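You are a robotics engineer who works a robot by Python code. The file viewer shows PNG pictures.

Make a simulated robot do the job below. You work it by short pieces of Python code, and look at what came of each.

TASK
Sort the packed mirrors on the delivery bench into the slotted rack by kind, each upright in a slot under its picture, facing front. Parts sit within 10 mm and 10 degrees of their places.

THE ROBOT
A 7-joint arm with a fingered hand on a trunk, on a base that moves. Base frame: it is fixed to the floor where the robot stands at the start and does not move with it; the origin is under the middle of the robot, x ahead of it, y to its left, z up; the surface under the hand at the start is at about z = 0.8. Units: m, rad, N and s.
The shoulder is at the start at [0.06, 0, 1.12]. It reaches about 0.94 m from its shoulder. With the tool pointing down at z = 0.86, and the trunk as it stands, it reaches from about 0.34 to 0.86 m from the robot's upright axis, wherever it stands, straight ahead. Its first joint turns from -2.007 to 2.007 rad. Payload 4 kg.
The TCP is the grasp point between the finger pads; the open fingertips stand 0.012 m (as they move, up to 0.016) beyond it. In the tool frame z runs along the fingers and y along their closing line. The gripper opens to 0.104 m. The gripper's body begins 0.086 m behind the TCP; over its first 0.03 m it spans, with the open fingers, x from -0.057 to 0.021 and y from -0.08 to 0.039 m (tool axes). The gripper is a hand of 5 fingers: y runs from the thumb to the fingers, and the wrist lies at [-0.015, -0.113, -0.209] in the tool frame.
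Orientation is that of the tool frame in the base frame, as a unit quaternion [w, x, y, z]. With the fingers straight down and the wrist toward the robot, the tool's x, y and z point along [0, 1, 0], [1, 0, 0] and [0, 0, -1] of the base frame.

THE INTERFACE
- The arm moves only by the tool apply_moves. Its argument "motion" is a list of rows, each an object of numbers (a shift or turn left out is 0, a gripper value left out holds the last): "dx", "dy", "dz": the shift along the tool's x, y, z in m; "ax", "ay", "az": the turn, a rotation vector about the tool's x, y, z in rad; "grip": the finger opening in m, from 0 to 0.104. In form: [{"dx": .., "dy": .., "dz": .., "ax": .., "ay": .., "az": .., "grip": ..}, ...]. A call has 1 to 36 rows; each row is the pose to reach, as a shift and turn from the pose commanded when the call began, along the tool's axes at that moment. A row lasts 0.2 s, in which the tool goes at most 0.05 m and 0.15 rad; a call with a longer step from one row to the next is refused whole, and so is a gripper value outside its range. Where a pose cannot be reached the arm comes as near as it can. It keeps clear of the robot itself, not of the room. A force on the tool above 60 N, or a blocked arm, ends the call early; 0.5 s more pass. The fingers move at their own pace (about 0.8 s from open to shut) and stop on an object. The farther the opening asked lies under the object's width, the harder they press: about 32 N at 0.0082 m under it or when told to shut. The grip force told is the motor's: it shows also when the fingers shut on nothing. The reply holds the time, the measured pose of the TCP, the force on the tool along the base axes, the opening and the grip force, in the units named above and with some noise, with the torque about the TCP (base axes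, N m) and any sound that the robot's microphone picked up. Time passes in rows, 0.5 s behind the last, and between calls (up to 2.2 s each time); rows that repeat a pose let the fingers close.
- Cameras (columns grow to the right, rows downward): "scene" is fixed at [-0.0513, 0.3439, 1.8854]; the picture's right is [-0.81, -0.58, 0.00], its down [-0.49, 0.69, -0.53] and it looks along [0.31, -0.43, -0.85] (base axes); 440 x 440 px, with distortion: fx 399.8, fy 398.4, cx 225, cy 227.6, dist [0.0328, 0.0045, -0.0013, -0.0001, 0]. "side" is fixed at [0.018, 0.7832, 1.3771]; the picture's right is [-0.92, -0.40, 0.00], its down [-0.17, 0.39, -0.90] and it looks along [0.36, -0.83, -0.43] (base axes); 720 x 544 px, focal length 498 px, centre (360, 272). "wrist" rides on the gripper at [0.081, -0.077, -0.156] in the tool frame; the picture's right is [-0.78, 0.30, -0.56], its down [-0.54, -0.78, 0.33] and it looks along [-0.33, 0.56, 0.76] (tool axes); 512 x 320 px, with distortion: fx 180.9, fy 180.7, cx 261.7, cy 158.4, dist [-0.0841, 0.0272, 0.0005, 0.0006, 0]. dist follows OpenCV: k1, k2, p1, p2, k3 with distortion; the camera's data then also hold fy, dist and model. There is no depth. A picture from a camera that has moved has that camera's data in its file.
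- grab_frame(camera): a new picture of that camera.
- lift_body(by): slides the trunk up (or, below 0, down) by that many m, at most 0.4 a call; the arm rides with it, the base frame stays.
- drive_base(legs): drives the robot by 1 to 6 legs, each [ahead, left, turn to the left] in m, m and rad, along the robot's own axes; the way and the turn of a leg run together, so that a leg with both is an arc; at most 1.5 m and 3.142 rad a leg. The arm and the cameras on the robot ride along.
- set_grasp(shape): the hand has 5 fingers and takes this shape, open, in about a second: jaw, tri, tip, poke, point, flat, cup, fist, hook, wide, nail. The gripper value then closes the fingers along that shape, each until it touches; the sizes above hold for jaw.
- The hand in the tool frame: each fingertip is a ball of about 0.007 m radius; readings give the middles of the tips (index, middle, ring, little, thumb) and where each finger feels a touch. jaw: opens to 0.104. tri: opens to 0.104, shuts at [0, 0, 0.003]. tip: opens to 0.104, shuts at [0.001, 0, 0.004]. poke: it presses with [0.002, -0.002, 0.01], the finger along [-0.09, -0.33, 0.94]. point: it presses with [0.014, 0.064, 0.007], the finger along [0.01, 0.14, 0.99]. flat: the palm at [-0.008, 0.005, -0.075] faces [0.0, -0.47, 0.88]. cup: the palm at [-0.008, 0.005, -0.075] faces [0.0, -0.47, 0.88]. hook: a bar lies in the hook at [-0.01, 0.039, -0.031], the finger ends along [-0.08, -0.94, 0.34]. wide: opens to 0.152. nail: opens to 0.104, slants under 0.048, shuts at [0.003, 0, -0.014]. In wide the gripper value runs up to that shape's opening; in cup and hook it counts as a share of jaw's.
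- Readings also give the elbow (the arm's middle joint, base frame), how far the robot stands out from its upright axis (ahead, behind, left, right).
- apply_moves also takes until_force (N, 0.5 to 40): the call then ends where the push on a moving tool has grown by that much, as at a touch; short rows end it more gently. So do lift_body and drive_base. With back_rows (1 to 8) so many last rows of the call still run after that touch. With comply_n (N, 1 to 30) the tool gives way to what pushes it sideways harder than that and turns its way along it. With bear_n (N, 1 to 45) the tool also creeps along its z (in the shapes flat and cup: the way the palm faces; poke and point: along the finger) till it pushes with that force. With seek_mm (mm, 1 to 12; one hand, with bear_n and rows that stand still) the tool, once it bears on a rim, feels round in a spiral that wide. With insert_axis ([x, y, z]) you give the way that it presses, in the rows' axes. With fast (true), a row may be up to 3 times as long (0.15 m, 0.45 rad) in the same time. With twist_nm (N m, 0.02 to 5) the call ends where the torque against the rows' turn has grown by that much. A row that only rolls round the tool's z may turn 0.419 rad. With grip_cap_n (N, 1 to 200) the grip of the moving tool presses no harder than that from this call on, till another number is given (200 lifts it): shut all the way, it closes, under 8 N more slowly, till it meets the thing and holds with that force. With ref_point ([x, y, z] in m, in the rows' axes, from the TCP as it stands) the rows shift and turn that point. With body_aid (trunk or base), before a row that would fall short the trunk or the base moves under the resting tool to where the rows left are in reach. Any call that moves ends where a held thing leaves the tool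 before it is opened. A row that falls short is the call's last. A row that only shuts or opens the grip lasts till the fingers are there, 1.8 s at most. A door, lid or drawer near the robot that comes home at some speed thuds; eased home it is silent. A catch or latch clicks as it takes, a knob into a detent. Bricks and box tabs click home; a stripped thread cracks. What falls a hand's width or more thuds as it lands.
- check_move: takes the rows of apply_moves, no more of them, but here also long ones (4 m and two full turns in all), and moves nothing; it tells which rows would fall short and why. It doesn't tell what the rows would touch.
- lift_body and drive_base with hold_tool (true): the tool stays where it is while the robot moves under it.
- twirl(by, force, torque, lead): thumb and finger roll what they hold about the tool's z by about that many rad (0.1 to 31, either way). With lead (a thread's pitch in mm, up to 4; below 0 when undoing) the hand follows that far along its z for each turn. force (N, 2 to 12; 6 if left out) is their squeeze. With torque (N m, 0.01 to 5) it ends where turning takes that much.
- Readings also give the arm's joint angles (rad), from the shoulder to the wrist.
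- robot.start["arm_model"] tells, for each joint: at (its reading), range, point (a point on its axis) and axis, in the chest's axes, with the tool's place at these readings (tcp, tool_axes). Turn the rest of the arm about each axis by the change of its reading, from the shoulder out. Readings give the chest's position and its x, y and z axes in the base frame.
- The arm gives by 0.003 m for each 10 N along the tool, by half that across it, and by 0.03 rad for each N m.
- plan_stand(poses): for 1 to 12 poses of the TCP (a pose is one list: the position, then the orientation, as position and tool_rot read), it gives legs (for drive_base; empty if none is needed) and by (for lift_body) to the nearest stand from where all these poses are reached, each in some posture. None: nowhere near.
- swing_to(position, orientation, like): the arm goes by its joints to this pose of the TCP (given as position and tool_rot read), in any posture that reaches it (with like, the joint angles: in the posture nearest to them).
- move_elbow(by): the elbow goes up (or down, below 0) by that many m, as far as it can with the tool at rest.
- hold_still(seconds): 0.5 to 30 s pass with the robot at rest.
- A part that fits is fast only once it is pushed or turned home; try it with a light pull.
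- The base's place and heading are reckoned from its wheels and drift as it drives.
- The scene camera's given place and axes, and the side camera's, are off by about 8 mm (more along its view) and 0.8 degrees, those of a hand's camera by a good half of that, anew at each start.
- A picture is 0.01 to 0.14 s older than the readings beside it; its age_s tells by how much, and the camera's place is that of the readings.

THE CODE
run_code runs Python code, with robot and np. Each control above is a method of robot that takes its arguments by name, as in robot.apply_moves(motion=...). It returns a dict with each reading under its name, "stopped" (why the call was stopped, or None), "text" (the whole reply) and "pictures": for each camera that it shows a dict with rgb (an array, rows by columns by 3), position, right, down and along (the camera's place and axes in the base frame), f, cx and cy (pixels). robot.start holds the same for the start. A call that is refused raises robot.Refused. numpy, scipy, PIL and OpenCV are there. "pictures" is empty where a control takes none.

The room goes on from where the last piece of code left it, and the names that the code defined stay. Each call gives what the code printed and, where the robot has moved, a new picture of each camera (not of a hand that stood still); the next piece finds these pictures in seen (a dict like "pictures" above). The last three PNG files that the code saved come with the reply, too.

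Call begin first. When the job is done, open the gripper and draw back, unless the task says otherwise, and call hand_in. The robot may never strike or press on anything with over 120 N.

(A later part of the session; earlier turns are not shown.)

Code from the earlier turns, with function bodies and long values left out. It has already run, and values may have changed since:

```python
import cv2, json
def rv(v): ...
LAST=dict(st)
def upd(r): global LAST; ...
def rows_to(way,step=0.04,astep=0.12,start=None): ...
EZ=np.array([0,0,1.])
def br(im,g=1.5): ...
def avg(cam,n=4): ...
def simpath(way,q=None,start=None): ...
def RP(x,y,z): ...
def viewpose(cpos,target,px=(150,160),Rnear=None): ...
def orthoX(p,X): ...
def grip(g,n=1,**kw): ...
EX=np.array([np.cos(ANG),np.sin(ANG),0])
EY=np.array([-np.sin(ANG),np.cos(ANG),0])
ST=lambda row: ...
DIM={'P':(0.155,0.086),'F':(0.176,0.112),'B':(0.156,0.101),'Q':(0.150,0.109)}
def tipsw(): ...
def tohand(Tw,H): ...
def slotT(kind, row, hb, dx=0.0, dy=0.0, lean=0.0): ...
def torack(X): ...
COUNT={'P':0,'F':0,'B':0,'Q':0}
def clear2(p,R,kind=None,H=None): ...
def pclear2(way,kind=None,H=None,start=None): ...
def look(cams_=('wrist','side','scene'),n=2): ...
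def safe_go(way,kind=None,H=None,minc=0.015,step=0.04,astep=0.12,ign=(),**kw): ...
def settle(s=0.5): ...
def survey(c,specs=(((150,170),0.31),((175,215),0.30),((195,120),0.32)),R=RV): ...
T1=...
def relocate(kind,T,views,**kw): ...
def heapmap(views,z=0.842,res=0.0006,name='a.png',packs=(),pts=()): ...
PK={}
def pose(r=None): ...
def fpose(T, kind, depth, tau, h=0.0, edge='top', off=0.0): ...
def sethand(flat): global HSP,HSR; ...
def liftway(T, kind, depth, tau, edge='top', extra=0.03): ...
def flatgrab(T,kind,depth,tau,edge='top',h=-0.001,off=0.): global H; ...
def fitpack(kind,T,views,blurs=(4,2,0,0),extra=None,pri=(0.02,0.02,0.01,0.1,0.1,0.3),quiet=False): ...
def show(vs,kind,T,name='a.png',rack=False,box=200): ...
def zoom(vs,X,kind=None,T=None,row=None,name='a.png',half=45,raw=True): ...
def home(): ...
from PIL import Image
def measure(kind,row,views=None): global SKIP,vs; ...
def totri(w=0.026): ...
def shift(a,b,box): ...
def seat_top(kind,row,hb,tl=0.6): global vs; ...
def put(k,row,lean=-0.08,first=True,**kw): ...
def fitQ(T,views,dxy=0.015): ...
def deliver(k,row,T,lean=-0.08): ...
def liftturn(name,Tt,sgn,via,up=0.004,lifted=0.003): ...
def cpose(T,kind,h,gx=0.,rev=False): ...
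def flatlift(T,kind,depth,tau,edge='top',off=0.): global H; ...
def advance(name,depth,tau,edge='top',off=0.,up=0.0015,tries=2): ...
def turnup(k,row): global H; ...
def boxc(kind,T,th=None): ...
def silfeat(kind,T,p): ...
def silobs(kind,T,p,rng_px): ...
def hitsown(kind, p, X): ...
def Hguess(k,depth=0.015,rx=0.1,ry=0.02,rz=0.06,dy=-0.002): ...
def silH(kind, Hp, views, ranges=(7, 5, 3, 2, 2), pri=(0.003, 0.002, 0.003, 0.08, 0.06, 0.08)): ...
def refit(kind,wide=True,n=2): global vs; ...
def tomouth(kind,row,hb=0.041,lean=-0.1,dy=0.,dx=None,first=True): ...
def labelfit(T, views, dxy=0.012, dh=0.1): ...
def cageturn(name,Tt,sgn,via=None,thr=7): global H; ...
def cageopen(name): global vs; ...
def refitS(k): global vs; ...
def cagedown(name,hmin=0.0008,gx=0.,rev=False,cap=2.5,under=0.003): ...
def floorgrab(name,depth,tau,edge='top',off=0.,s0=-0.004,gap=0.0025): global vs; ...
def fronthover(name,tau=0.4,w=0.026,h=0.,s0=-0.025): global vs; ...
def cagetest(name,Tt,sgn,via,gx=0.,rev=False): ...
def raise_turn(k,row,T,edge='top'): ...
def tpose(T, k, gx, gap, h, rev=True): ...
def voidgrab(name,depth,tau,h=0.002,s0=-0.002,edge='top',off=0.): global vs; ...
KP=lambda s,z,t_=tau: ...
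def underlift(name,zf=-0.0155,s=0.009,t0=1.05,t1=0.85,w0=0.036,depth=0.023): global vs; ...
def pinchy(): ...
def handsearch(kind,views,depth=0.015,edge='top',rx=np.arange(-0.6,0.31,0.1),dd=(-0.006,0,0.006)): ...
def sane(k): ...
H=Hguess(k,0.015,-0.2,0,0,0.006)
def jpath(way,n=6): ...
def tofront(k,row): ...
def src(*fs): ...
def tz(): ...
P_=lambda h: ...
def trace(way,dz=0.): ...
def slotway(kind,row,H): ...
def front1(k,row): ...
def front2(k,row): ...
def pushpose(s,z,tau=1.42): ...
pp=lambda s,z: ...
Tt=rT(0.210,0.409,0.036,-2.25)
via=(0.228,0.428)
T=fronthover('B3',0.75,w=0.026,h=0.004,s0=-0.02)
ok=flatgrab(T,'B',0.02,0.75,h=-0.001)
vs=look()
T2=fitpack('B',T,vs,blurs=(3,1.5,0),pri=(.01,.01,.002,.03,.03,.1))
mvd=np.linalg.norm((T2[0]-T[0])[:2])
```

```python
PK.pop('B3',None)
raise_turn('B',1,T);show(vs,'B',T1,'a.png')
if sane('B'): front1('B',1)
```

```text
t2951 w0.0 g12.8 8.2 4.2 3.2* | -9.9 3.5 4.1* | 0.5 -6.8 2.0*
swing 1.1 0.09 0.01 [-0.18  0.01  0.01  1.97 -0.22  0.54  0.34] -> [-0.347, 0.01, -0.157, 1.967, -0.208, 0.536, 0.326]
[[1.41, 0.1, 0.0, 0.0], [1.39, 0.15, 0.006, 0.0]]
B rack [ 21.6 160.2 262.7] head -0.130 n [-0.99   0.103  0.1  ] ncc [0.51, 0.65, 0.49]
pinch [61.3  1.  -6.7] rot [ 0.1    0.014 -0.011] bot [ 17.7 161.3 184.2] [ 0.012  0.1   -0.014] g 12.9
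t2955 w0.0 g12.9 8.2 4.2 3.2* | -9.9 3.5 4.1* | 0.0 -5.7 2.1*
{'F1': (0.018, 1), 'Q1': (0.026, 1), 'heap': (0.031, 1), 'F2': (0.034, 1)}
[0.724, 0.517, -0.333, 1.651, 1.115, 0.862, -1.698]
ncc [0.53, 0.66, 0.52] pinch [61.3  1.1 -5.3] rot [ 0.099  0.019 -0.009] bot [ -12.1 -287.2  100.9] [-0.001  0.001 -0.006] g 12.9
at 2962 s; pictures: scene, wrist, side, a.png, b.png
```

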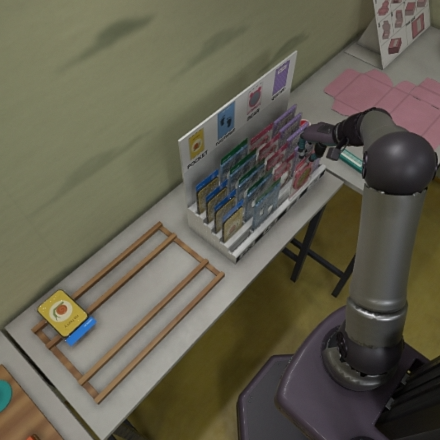

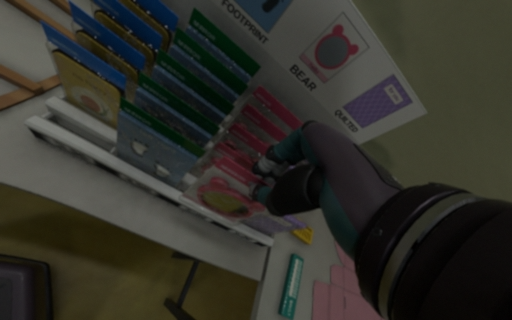

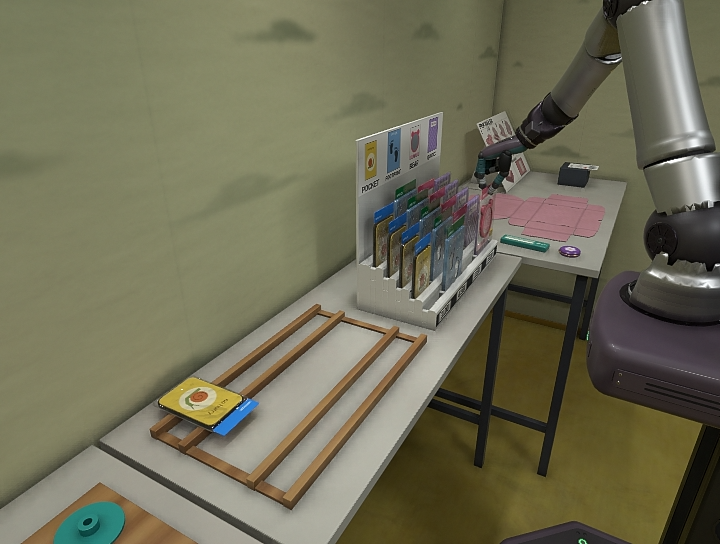

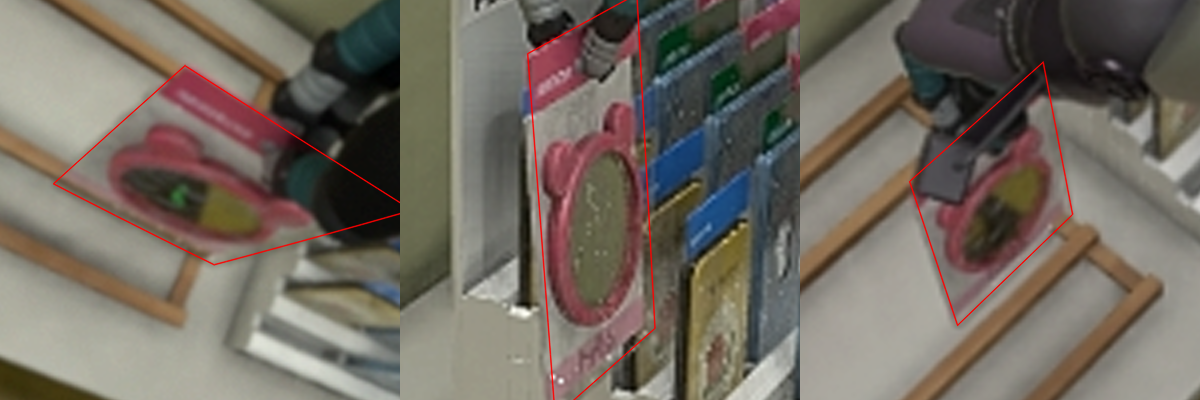

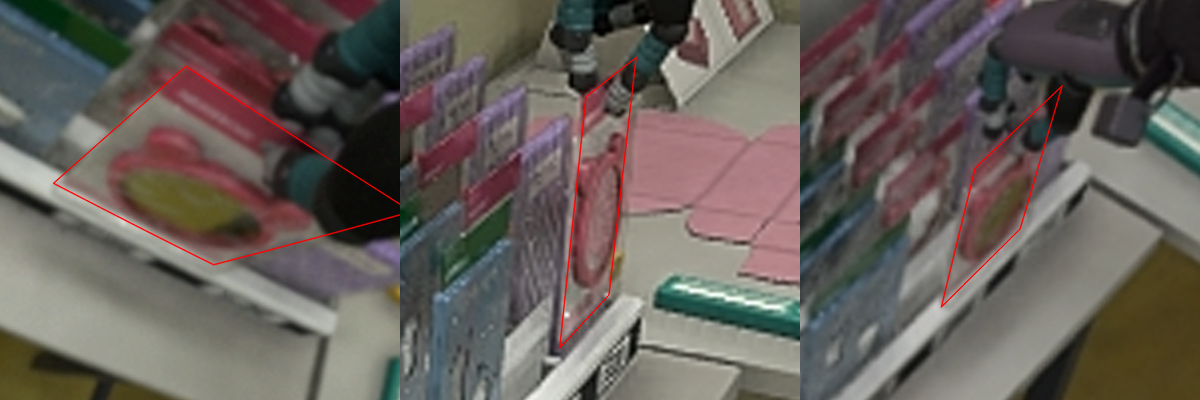

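```python
front2('B',1)
if sane('B'): res=put('B',1,lean=-0.08);print(res,COUNT)
```

```text
ncc [0.56, 0.61, 0.52] pinch [62.7  0.  -6.3] rot [ 0.118  0.019 -0.008] bot [   4.8 -287.5   72.5] [-0.002 -0.056  0.003] g 13.3
t2964 w0.0 g13.3 8.2 4.2 3.2* | -9.9 3.5 4.1* | 0.0 -5.7 2.1*
ncc [0.52, 0.56, 0.51] pinch [62.1 -0.7 -6.1] rot [ 0.119  0.009 -0.002] bot [  21.7 -291.6   68.1] [-0.01  -0.076  0.01 ] g 12.8
ncc [0.56, 0.51, 0.41] pinch [61.9 -2.1 -5.8] rot [ 0.122  0.017 -0.007] bot [  24.6 -288.4   58. ] [ 0.007 -0.08  -0.005] g 13.4
[] end, dx,dy 0 0
True
floor at hb -1.0 [ 0.1 -0.1  1.5]
None [ 0.2 -0.2 -0.4] [[37.0, -282.1, 159.6], [37.3, -299.3, 158.8], [14.0, -291.3, 144.7]]
PLACED B 1 err mm [ 2.9 -0.8 -2.7] deg [-0.3 -0.5 -0. ] [(0.78, 0.71), (0.58, 0.55), (0.32, 0.58)]
True {'P': 4, 'F': 5, 'B': 5, 'Q': 5}
at 3007 s; pictures: scene, wrist, side, a.png
```

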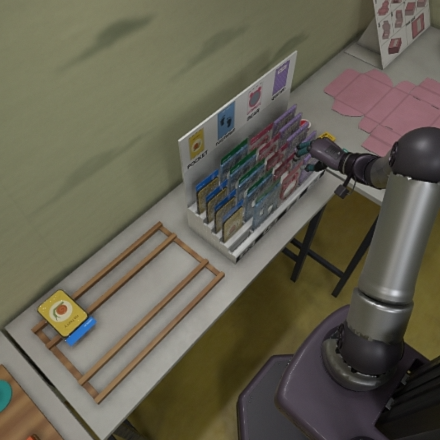

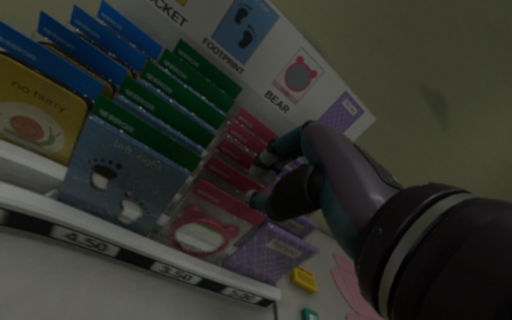

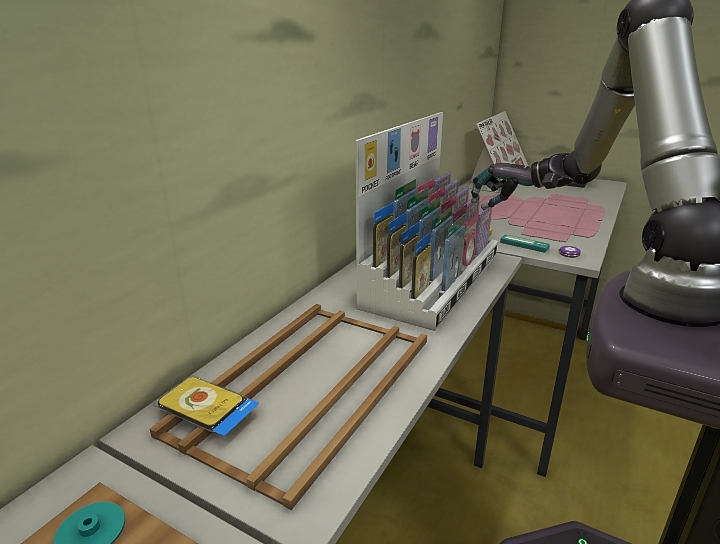

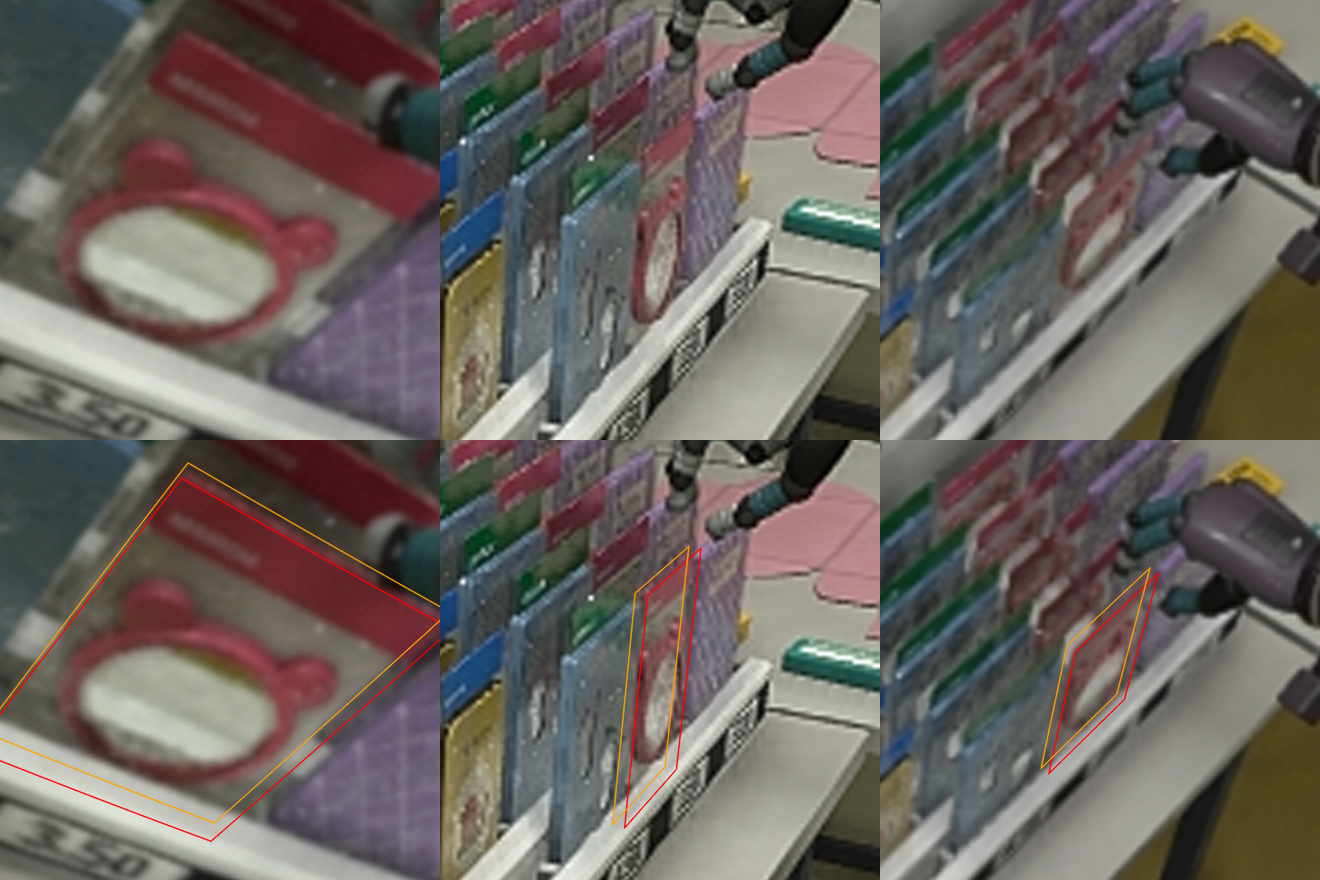

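```python
home();v1=look()
PK['P5']=('P',relocate('P',PK['P5'][1],v1,dxy=0.012,dh=0.15))
T=fronthover('P5',0.88,w=0.026,h=0.01,s0=-0.006)
print(torack(T[0]),tz().tolist())
lw=liftway(T,'P',0.022,0.88)
print(robot.check_move(motion=rows_to([fpose(T,'P',0.022,0.88)]+lw,0.1,0.3))['text'][:200]);print(simpath([fpose(T,'P',0.022,0.88)]+lw),pclear2(lw))
```

```text
swing 0.87 0.08 0.15 [-0.35  0.4  -0.17  1.69 -0.09  0.68  0.91] -> [-0.368, 0.391, -0.185, 1.695, -0.077, 0.689, 0.904]
P rack [233.3 431.5  26.4] head 3.156 n [-0.007  0.004  1.   ] ncc [0.91, 0.87, 0.91]
swing 1.31 0.112 0.03 [-0.59  0.92  0.1   0.95 -0.11  1.24 -2.48] -> [-0.569, 0.918, 0.141, 0.953, -0.147, 1.243, -2.464]
P rack [232.7 431.5  27. ] head 3.152 n [-0.002  0.008  1.   ] ncc [0.91, 0.89, 0.84, 0.86]
[-0.574, 1.169, 0.12, 0.986, -0.166, 0.955, -2.447]
[0.2327 0.4315 0.027 ] [[131.8, 420.8, 17.9], [132.0, 438.1, 19.1], [115.0, 455.9, 81.3], [111.1, 465.1, 87.5], [162.5, 429.9, 45.7]]
every row is in reach
fingertips at the last pose, as now bent (base frame): [[0.501, 0.274, 0.942], [0.503, 0.291, 0.943], [0.488, 0.309, 1.005], [0.485, 0.32, 1.011], [0.533, 0.28, 0.969]]
(array([-0.5374,  1.2529,  0.1346,  0.4347, -0.1534,  1.4182, -2.5614]), np.float64(6.250428879826595e-05), np.float64(0.11624561112441323), np.float64(0.3998292886243042)) {'heap': (-0.024, 0), 'wall': (0.104, 2), 'board': (0.329, 3), 'P4': (0.338, 0)}
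at 3027 s; pictures: scene, wrist, side
```

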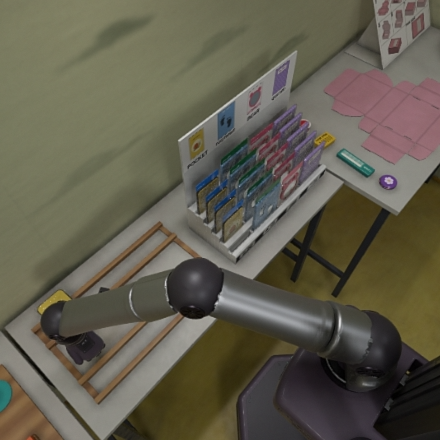

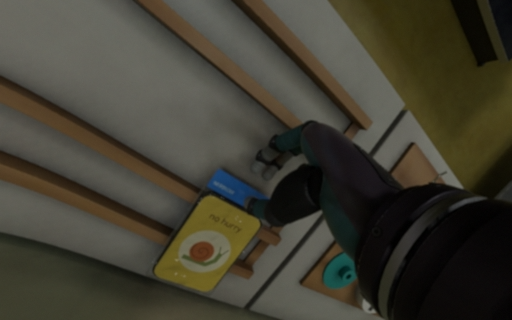

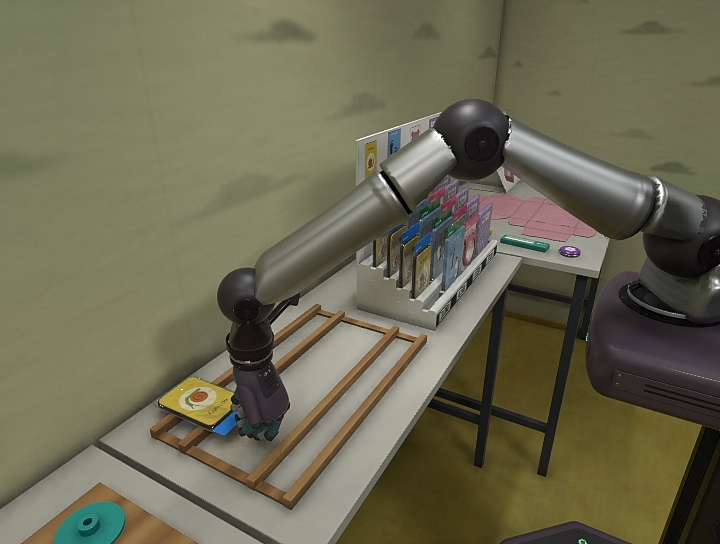

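```python
ok=floorgrab('P5',0.022,0.88);print(ok)
if ok: print(flatlift(T,'P',0.022,0.88))
print(LAST['joint angles'])
```

```text
floor True [0, 1, 0, 0, 0] tips z [ 8.9  9.2 36.7] Fz 1.31
in False [0, 0, 0, 0, 0] [[70.6, 8.5, -16.0], [70.1, -8.0, -15.5], [39.9, -0.2, 12.0]]
P rack [232.  432.1  27.5] head 3.136 n [0.008 0.007 1.   ] ncc [0.9, 0.79, 0]
moved 0.9
True
w0.0099 g6.5 Fz0.9 i 10.6,4.8 >2.7,-13.5 | m 7.3,4.2 >-3.3,-3.8 | r -7.0,-62.0 | t -15.8,3.4 >3.6,3.4 
w0.0051 g6.1 Fz0.1 i 4.6,2.5 >-5.6,-2.2 | m 5.4,3.4 >-4.9,-2.2 | r -3.8,-64.6 | t -8.8,2.1 >0.1,5.5 
w0.0020 g5.9 Fz-0.4 i 4.0,2.6 >-5.0,1.3 | m 2.9,3.4 >-5.5,1.6 | r -3.8,-64.6 | t -8.8,2.1 >4.8,-0.6 
t3046 w0.0 g12.9 7.5 3.9 4.2* | -9.1 2.8 3.8* | 0.1 -7.2 1.9*
True
[-0.534, 1.251, 0.152, 0.426, -0.169, 1.428, -2.56]
at 3046 s; pictures: scene, wrist, side
```

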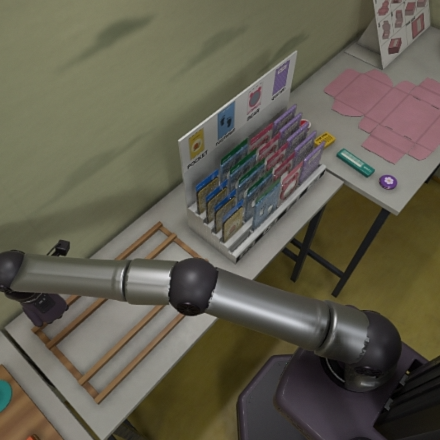

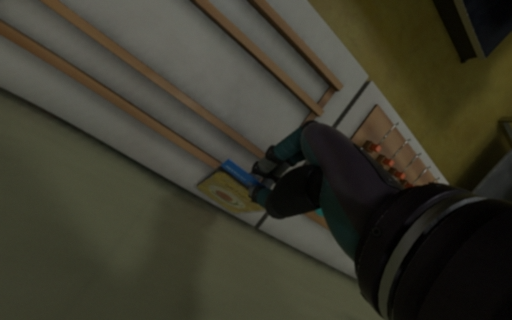

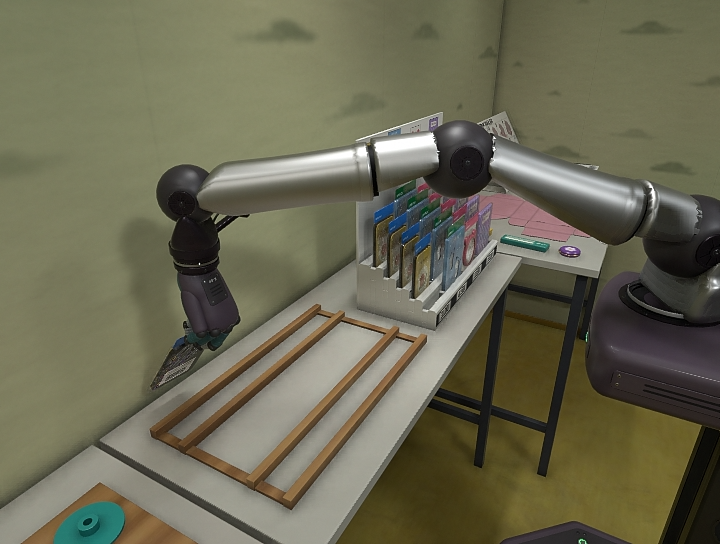

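```python
PK.pop('P5',None)
p,R=pose();safe_go([(p-EX*0.04-EY*0.05+EZ*0.025,R)],'P',H,ign=('heap',),step=0.015)
raise_turn('P',1,T);show(vs,'P',T1,'a.png')
if sane('P'): front1('P',1)
```

```text
t3052 w0.0 g12.7 8.4 4.1 2.5* | -9.1 2.8 3.8* | 0.1 -7.2 1.9*
swing 1.11 0.077 0.04 [-0.19  0.01  0.    1.97 -0.22  0.53  0.34] -> [-0.185, 0.014, 0.009, 1.965, -0.22, 0.538, 0.339]
[[2.05, 0.15, 0.0, 0.0], [2.04, 0.15, 0.0, 0.1]]
P rack [ 19.4 162.  260.5] head -0.085 n [-0.98   0.162  0.119] ncc [0.74, 0.81, 0.78]
pinch [62.6 -0.7 -8.4] rot [0.118 0.009 0.047] bot [ 14.2 162.6 183.1] [-0.047  0.119 -0.007] g 13.1
t3056 w0.0 g13.1 9.1 4.5 4.4* | -9.1 2.8 3.8* | 0.1 -7.2 1.9*
{'F1': (0.027, 1), 'heap': (0.031, 1), 'rail1': (0.048, 1), 'rail2': (0.049, 1)}
[0.475, 0.12, -0.082, 2.187, 1.213, 0.435, -1.646]
ncc [0.66, 0.67, 0.63] pinch [62.1 -1.1 -7. ] rot [0.141 0.029 0.05 ] bot [-13.9 -52.7  98.4] [-0.004  0.023 -0.019] g 12.7
at 3061 s; pictures: scene, wrist, side, a.png, b.png
```

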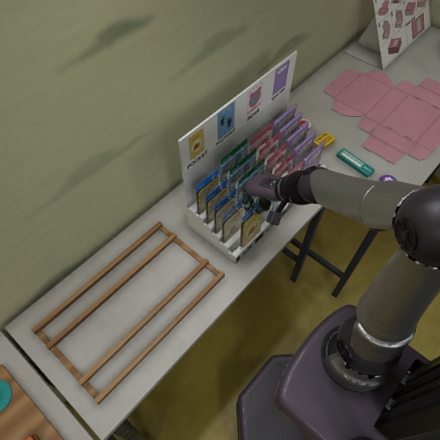

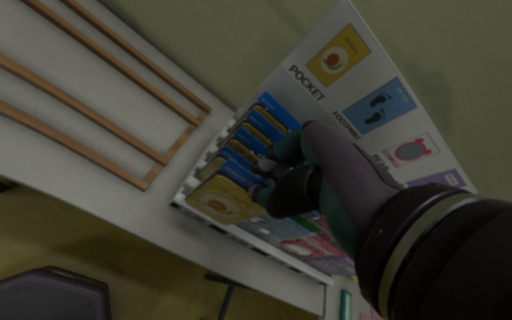

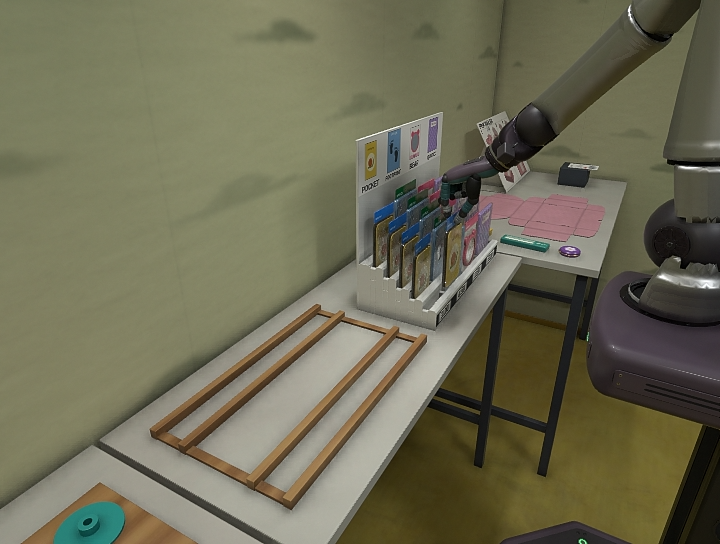

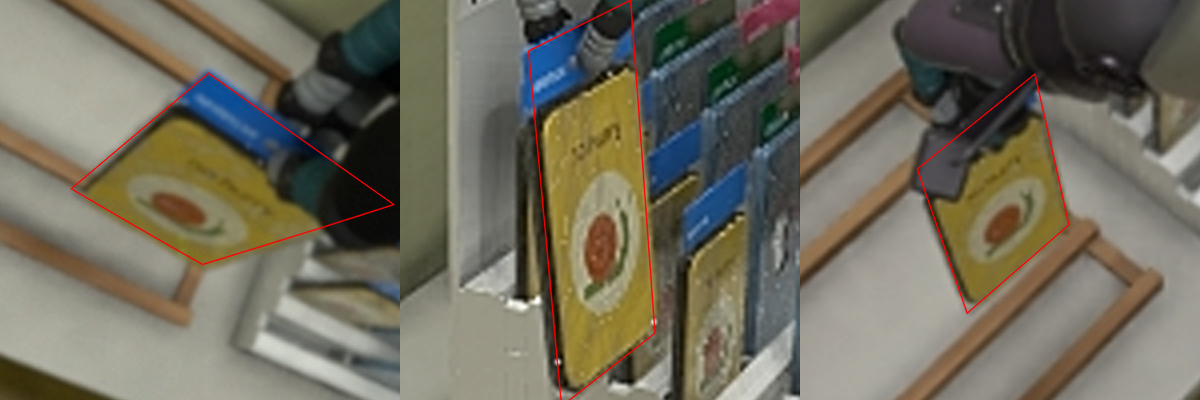

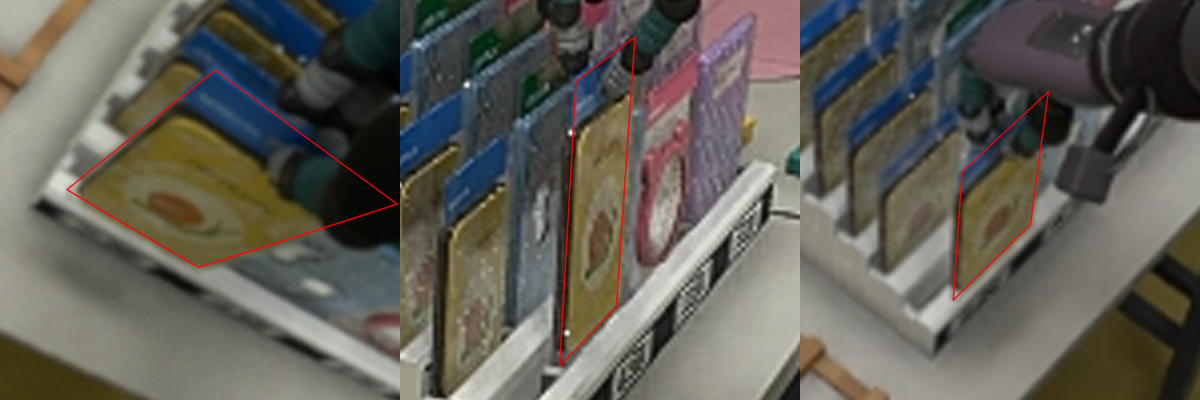

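```python
for hb in (0.04,0.012,0.0):
    c=clear2(*tohand(slotT('P',1,hb,lean=-0.07),H));print(hb,{k:round(float(v),4) for k,v in sorted(c.items(),key=lambda t:t[1])[:4]})
print(np.array(LAST['fingertips']))
front2('P',1)
```

```text
0.04 {'P2': 0.0103, 'F2': 0.0296, 'P3': 0.0301, 'F3': 0.0381}
0.012 {'P2': -0.0021, 'F2': 0.0108, 'F1': 0.0177, 'P3': 0.0223}
0.0 {'P2': -0.0021, 'F2': 0.0073, 'F1': 0.0088, 'P3': 0.0222}
[[ 0.0094  0.0042  0.003 ]
 [-0.0102  0.0022  0.003 ]
 [-0.0248 -0.0038 -0.0646]
 [-0.0374 -0.0052 -0.0699]
 [ 0.0001 -0.0072  0.0019]]
ncc [0.69, 0.69, 0.54] pinch [61.  -1.1 -5.7] rot [0.168 0.044 0.087] bot [  5.8 -52.1  75.7] [-0.029 -0.052 -0.015] g 13.2
t3063 w0.1 g13.2 6.5 3.6 3.1* | -10.2 2.2 3.0* | 0.1 -7.2 1.9*
at 3063 s; pictures: scene, wrist, side
```

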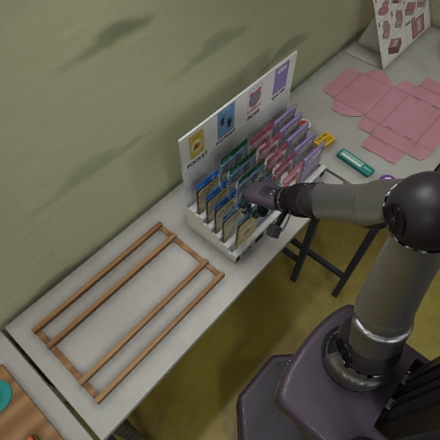

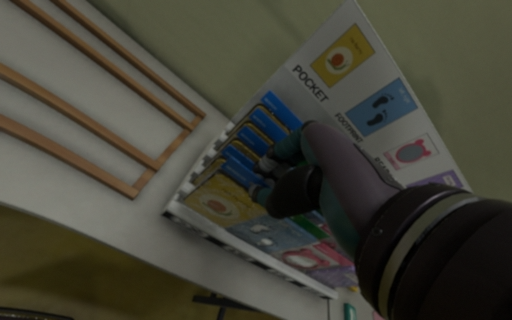

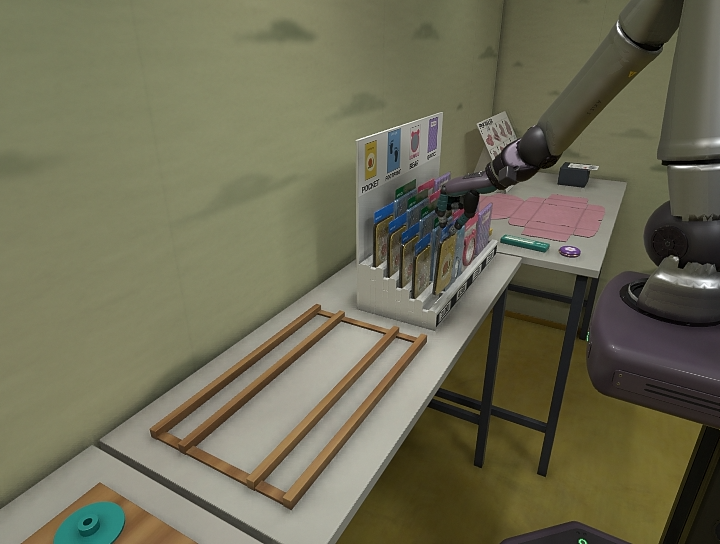

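```python
if sane('P'): res=put('P',1,lean=-0.08);print(res,COUNT)
```

```text
ncc [0.71, 0.63, 0.53] pinch [59.9 -0.9 -6. ] rot [0.188 0.03  0.096] bot [ 15.6 -58.3  69.2] [-0.012 -0.065  0.015] g 13.0
ncc [0.71, 0.64, 0.55] pinch [61.1 -1.7 -6.1] rot [0.191 0.021 0.114] bot [ 18.7 -56.6  56.2] [-0.018 -0.073  0.007] g 12.9
[(40, -0.2, -0.2, -0.6)] end, dx,dy 0 0
True
floor at hb -1.0 [ 0.  -1.1  2.9]
None [ 0.4 -0.1  0.1] [[34.8, -46.3, 160.5], [34.8, -64.4, 160.2], [12.1, -55.1, 145.8]]
PLACED P 1 err mm [ 0.1  1.7 -2.3] deg [ 0.6  1.2 -1.3] [(0.85, 0.77), (0.64, 0.77), (0.66, 0.73)]
True {'P': 5, 'F': 5, 'B': 5, 'Q': 5}
at 3108 s; pictures: scene, wrist, side, a.png
```

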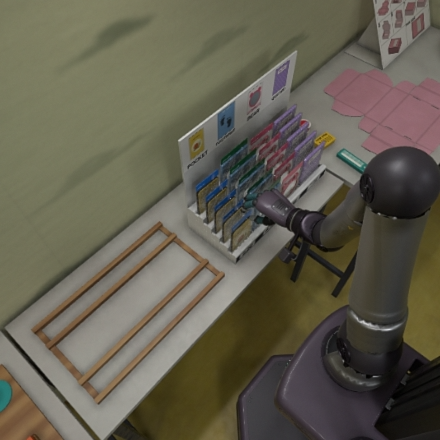

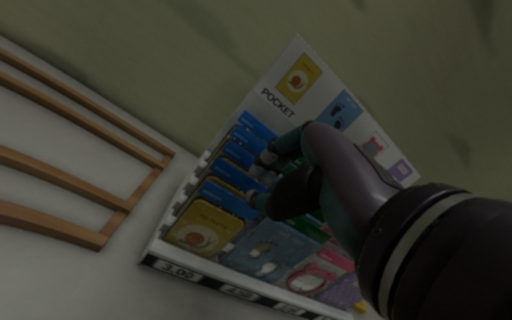

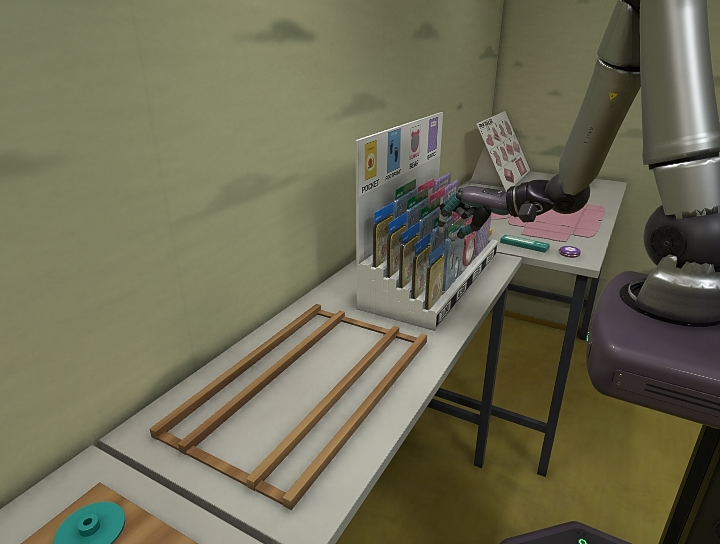

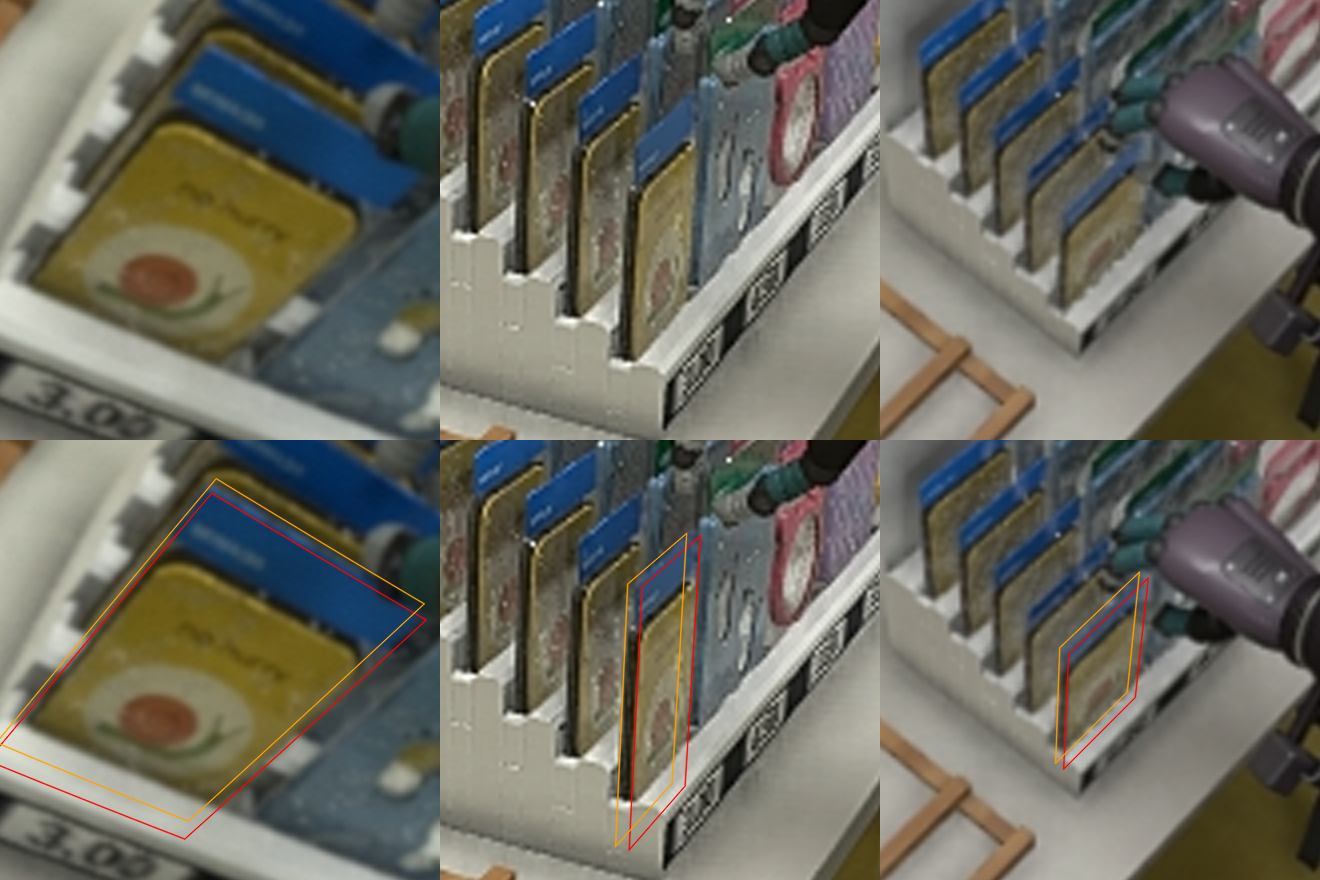

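```python
p,R=pose();b=torack(p);print(b)
safe_go([(RP(b[0],b[1],0.29),R)],step=0.02);settle();V=look()
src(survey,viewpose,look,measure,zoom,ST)
```

```text
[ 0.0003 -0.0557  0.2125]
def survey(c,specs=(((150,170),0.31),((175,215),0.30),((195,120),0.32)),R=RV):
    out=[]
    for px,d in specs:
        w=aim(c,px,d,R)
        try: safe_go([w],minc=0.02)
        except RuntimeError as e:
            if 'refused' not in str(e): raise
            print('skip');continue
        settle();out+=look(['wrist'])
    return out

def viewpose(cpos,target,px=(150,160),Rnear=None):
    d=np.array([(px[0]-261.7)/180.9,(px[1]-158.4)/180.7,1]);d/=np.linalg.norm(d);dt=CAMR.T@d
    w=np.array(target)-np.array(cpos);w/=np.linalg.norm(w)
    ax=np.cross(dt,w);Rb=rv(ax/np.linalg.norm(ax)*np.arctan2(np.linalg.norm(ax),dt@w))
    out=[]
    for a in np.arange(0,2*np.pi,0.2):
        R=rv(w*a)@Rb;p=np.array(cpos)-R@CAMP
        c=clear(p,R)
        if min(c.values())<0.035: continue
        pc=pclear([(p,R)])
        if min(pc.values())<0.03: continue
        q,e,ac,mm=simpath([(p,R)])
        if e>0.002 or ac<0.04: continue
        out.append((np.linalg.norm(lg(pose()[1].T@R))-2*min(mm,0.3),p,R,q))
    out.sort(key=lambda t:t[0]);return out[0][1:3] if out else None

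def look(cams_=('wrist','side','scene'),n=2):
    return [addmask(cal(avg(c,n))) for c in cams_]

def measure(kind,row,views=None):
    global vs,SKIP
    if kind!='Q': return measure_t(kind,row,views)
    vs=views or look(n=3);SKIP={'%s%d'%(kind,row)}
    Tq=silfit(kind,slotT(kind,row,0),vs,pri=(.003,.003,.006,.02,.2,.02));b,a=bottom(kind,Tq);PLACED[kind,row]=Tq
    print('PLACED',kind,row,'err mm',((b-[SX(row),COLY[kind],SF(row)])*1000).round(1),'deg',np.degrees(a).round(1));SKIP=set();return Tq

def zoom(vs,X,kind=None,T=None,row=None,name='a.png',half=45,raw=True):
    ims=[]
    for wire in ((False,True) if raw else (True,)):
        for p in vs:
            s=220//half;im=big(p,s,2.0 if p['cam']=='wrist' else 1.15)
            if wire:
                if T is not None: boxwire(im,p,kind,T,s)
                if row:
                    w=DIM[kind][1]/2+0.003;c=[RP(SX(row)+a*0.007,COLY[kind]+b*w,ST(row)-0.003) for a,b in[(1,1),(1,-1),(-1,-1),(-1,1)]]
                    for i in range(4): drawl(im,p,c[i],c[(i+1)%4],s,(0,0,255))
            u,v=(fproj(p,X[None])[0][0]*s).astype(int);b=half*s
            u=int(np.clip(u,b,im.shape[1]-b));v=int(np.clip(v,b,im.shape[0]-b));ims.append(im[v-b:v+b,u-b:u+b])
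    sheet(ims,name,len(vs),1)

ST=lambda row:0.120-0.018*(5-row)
at 3110 s; pictures: scene, wrist, side
```

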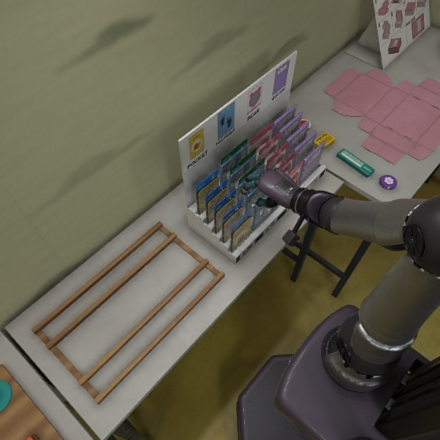

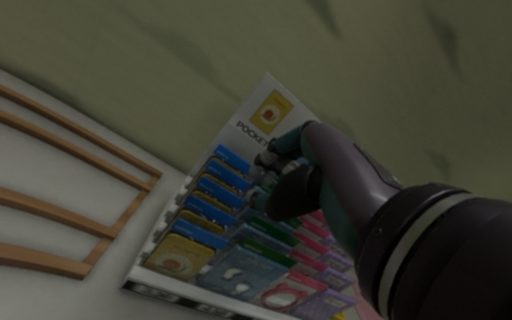

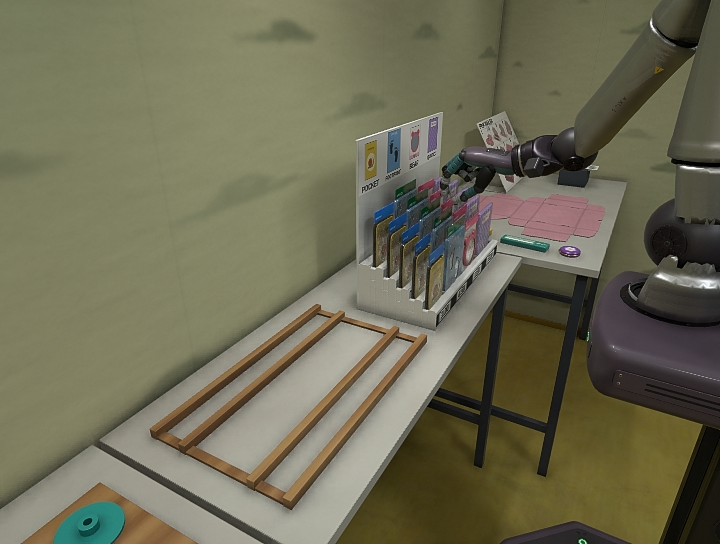

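```python
p,R=pose();FV=[]
R2=rv(EY*0.35)@R
for y_ in (-0.25,-0.38,-0.50):
    safe_go([(RP(-0.01,y_,0.31),R2)],minc=0.03,step=0.03,astep=0.08);settle();FV+=look(['wrist'],4)
def virt(p,tgt,f=620,Wp=640,Hp=640,wire=False):
    c=np.array(p['position']);z=tgt-c;z/=np.linalg.norm(z);x=np.cross(z,EZ);x/=np.linalg.norm(x);y=np.cross(z,x)
    u,v=np.meshgrid(np.arange(Wp)-Wp/2,np.arange(Hp)-Hp/2);X=c+0.3*(z+u[...,None]/f*x+v[...,None]/f*y)
    im,m=orthoX(p,X);im=np.ascontiguousarray(br(im,2.2))
    if wire:
        for k in 'PFBQ':
            for row in range(1,6):
                Tn=slotT(k,row,0);L,Wd=DIM[k];pts=np.array([Tn[0]+Tn[1]@np.array([L/2,b*Wd/2,-0.004]) for b in(-1,1)])-c
                q=np.c_[pts@x/(pts@z)*f+Wp/2,pts@y/(pts@z)*f+Hp/2].astype(int)
                for a in q: cv2.circle(im,tuple(int(t) for t in a),3,(255,255,0),-1)
    return im
tg=[RP(0.08,-0.10,0.15),RP(0.08,-0.24,0.15),RP(0.08,-0.35,0.15)]
Image.fromarray(np.hstack([virt(p_,t,f=480,Wp=520,Hp=620,wire=True) for p_,t in zip(FV,tg)])).save('a.png')
print(LAST['joint angles'])
```

```text
[1.089, 0.997, -0.332, 0.691, 1.183, 1.316, -1.489]
at 3117 s; pictures: scene, wrist, side, a.png
```

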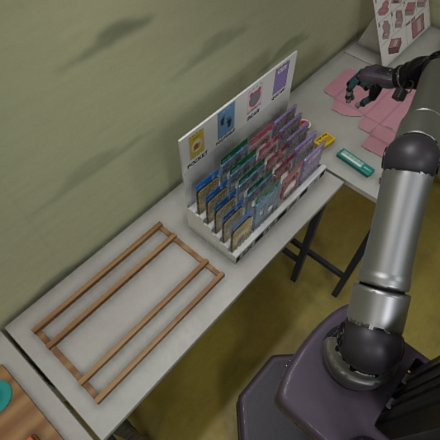

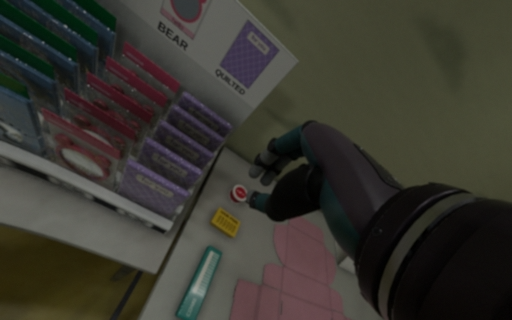

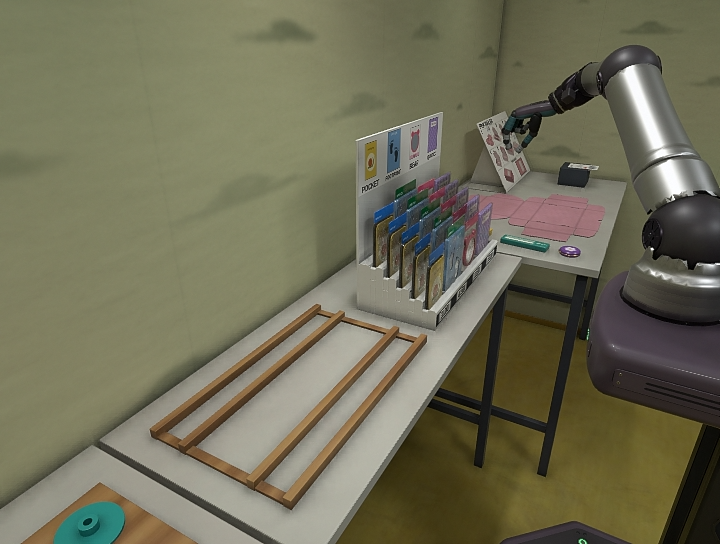

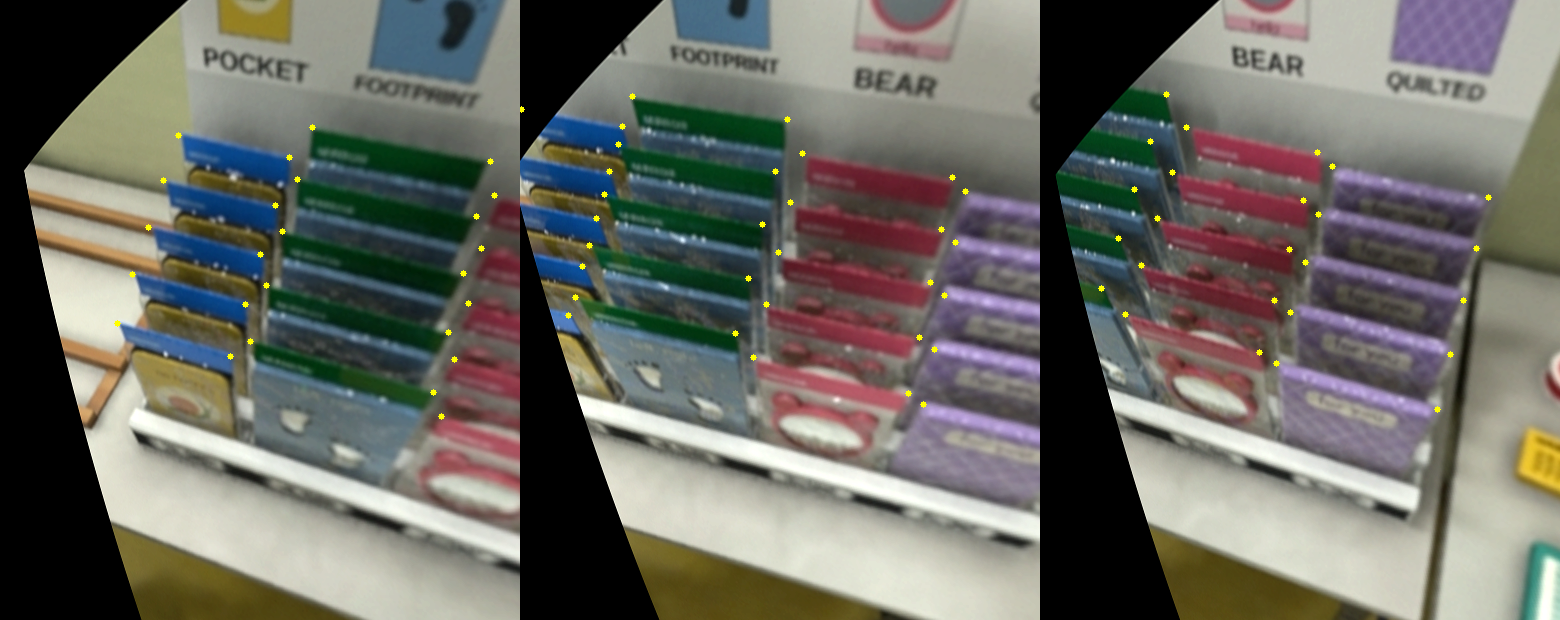

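```python
safe_go([(RP(-0.01,-0.25,0.31),R2)],minc=0.03,step=0.03)
home()
upd(robot.set_grasp(shape='jaw'));sethand(False);grip(0.104)
p,R=pose();safe_go([(p-EX*0.06+EZ*0.04+EY*0.06,R)],minc=0.03)
upd(robot.hold_still(seconds=3));print(LAST['text'][:500])
rows=[]
for c in ('scene','side'):
    a=robot.start['pictures'][c]['rgb'];b=robot.grab_frame(camera=c)['pictures'][c]['rgb']
    s=720/a.shape[1];rows.append(np.hstack([cv2.resize(x,None,fx=s,fy=s,interpolation=cv2.INTER_CUBIC) for x in (a,b)]))
Image.fromarray(np.vstack(rows)).save('b.png')
b=avg('side',4)['rgb'];Image.fromarray(cv2.resize(np.asarray(b)[100:340,340:520].astype(np.uint8),None,fx=4,fy=4,interpolation=cv2.INTER_CUBIC)).save('a.png')
```

```text
swing 0.91 0.122 0.02 [-0.21  0.39  0.01  1.69 -0.2   0.69  1.  ] -> [-0.201, 0.387, 0.024, 1.696, -0.206, 0.693, 0.997]
t: 3130.9
position: [0.3158, 0.1309, 1.0889]
tool_rot: [-0.177, 0.89, 0.42, 0.026]
contact_force: [0.2, -0.2, -0.7]
mean force: [-0.09, -0.02, 0.04]
ft_torque: [0.01, 0.04, 0.04]
width: 0.0983
grip_force: 0.0
shape: jaw
fingertips: [[0.0061, 0.0574, 0.003], [-0.0115, 0.0588, 0.0042], [-0.028, 0.0595, 0.0004], [-0.0426, 0.0563, -0.0183], [0.0006, -0.0596, 0.0023]]
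joint angles: [-0.368, 0.236, 0.038, 1.773, -0.274, 0.803, 1.203]
elbow: [-0.0601, 0.0213, 1.4625]
trunk travel left (down, up): [-0.7
at 3131 s; pictures: scene, wrist, side, b.png, a.png
```

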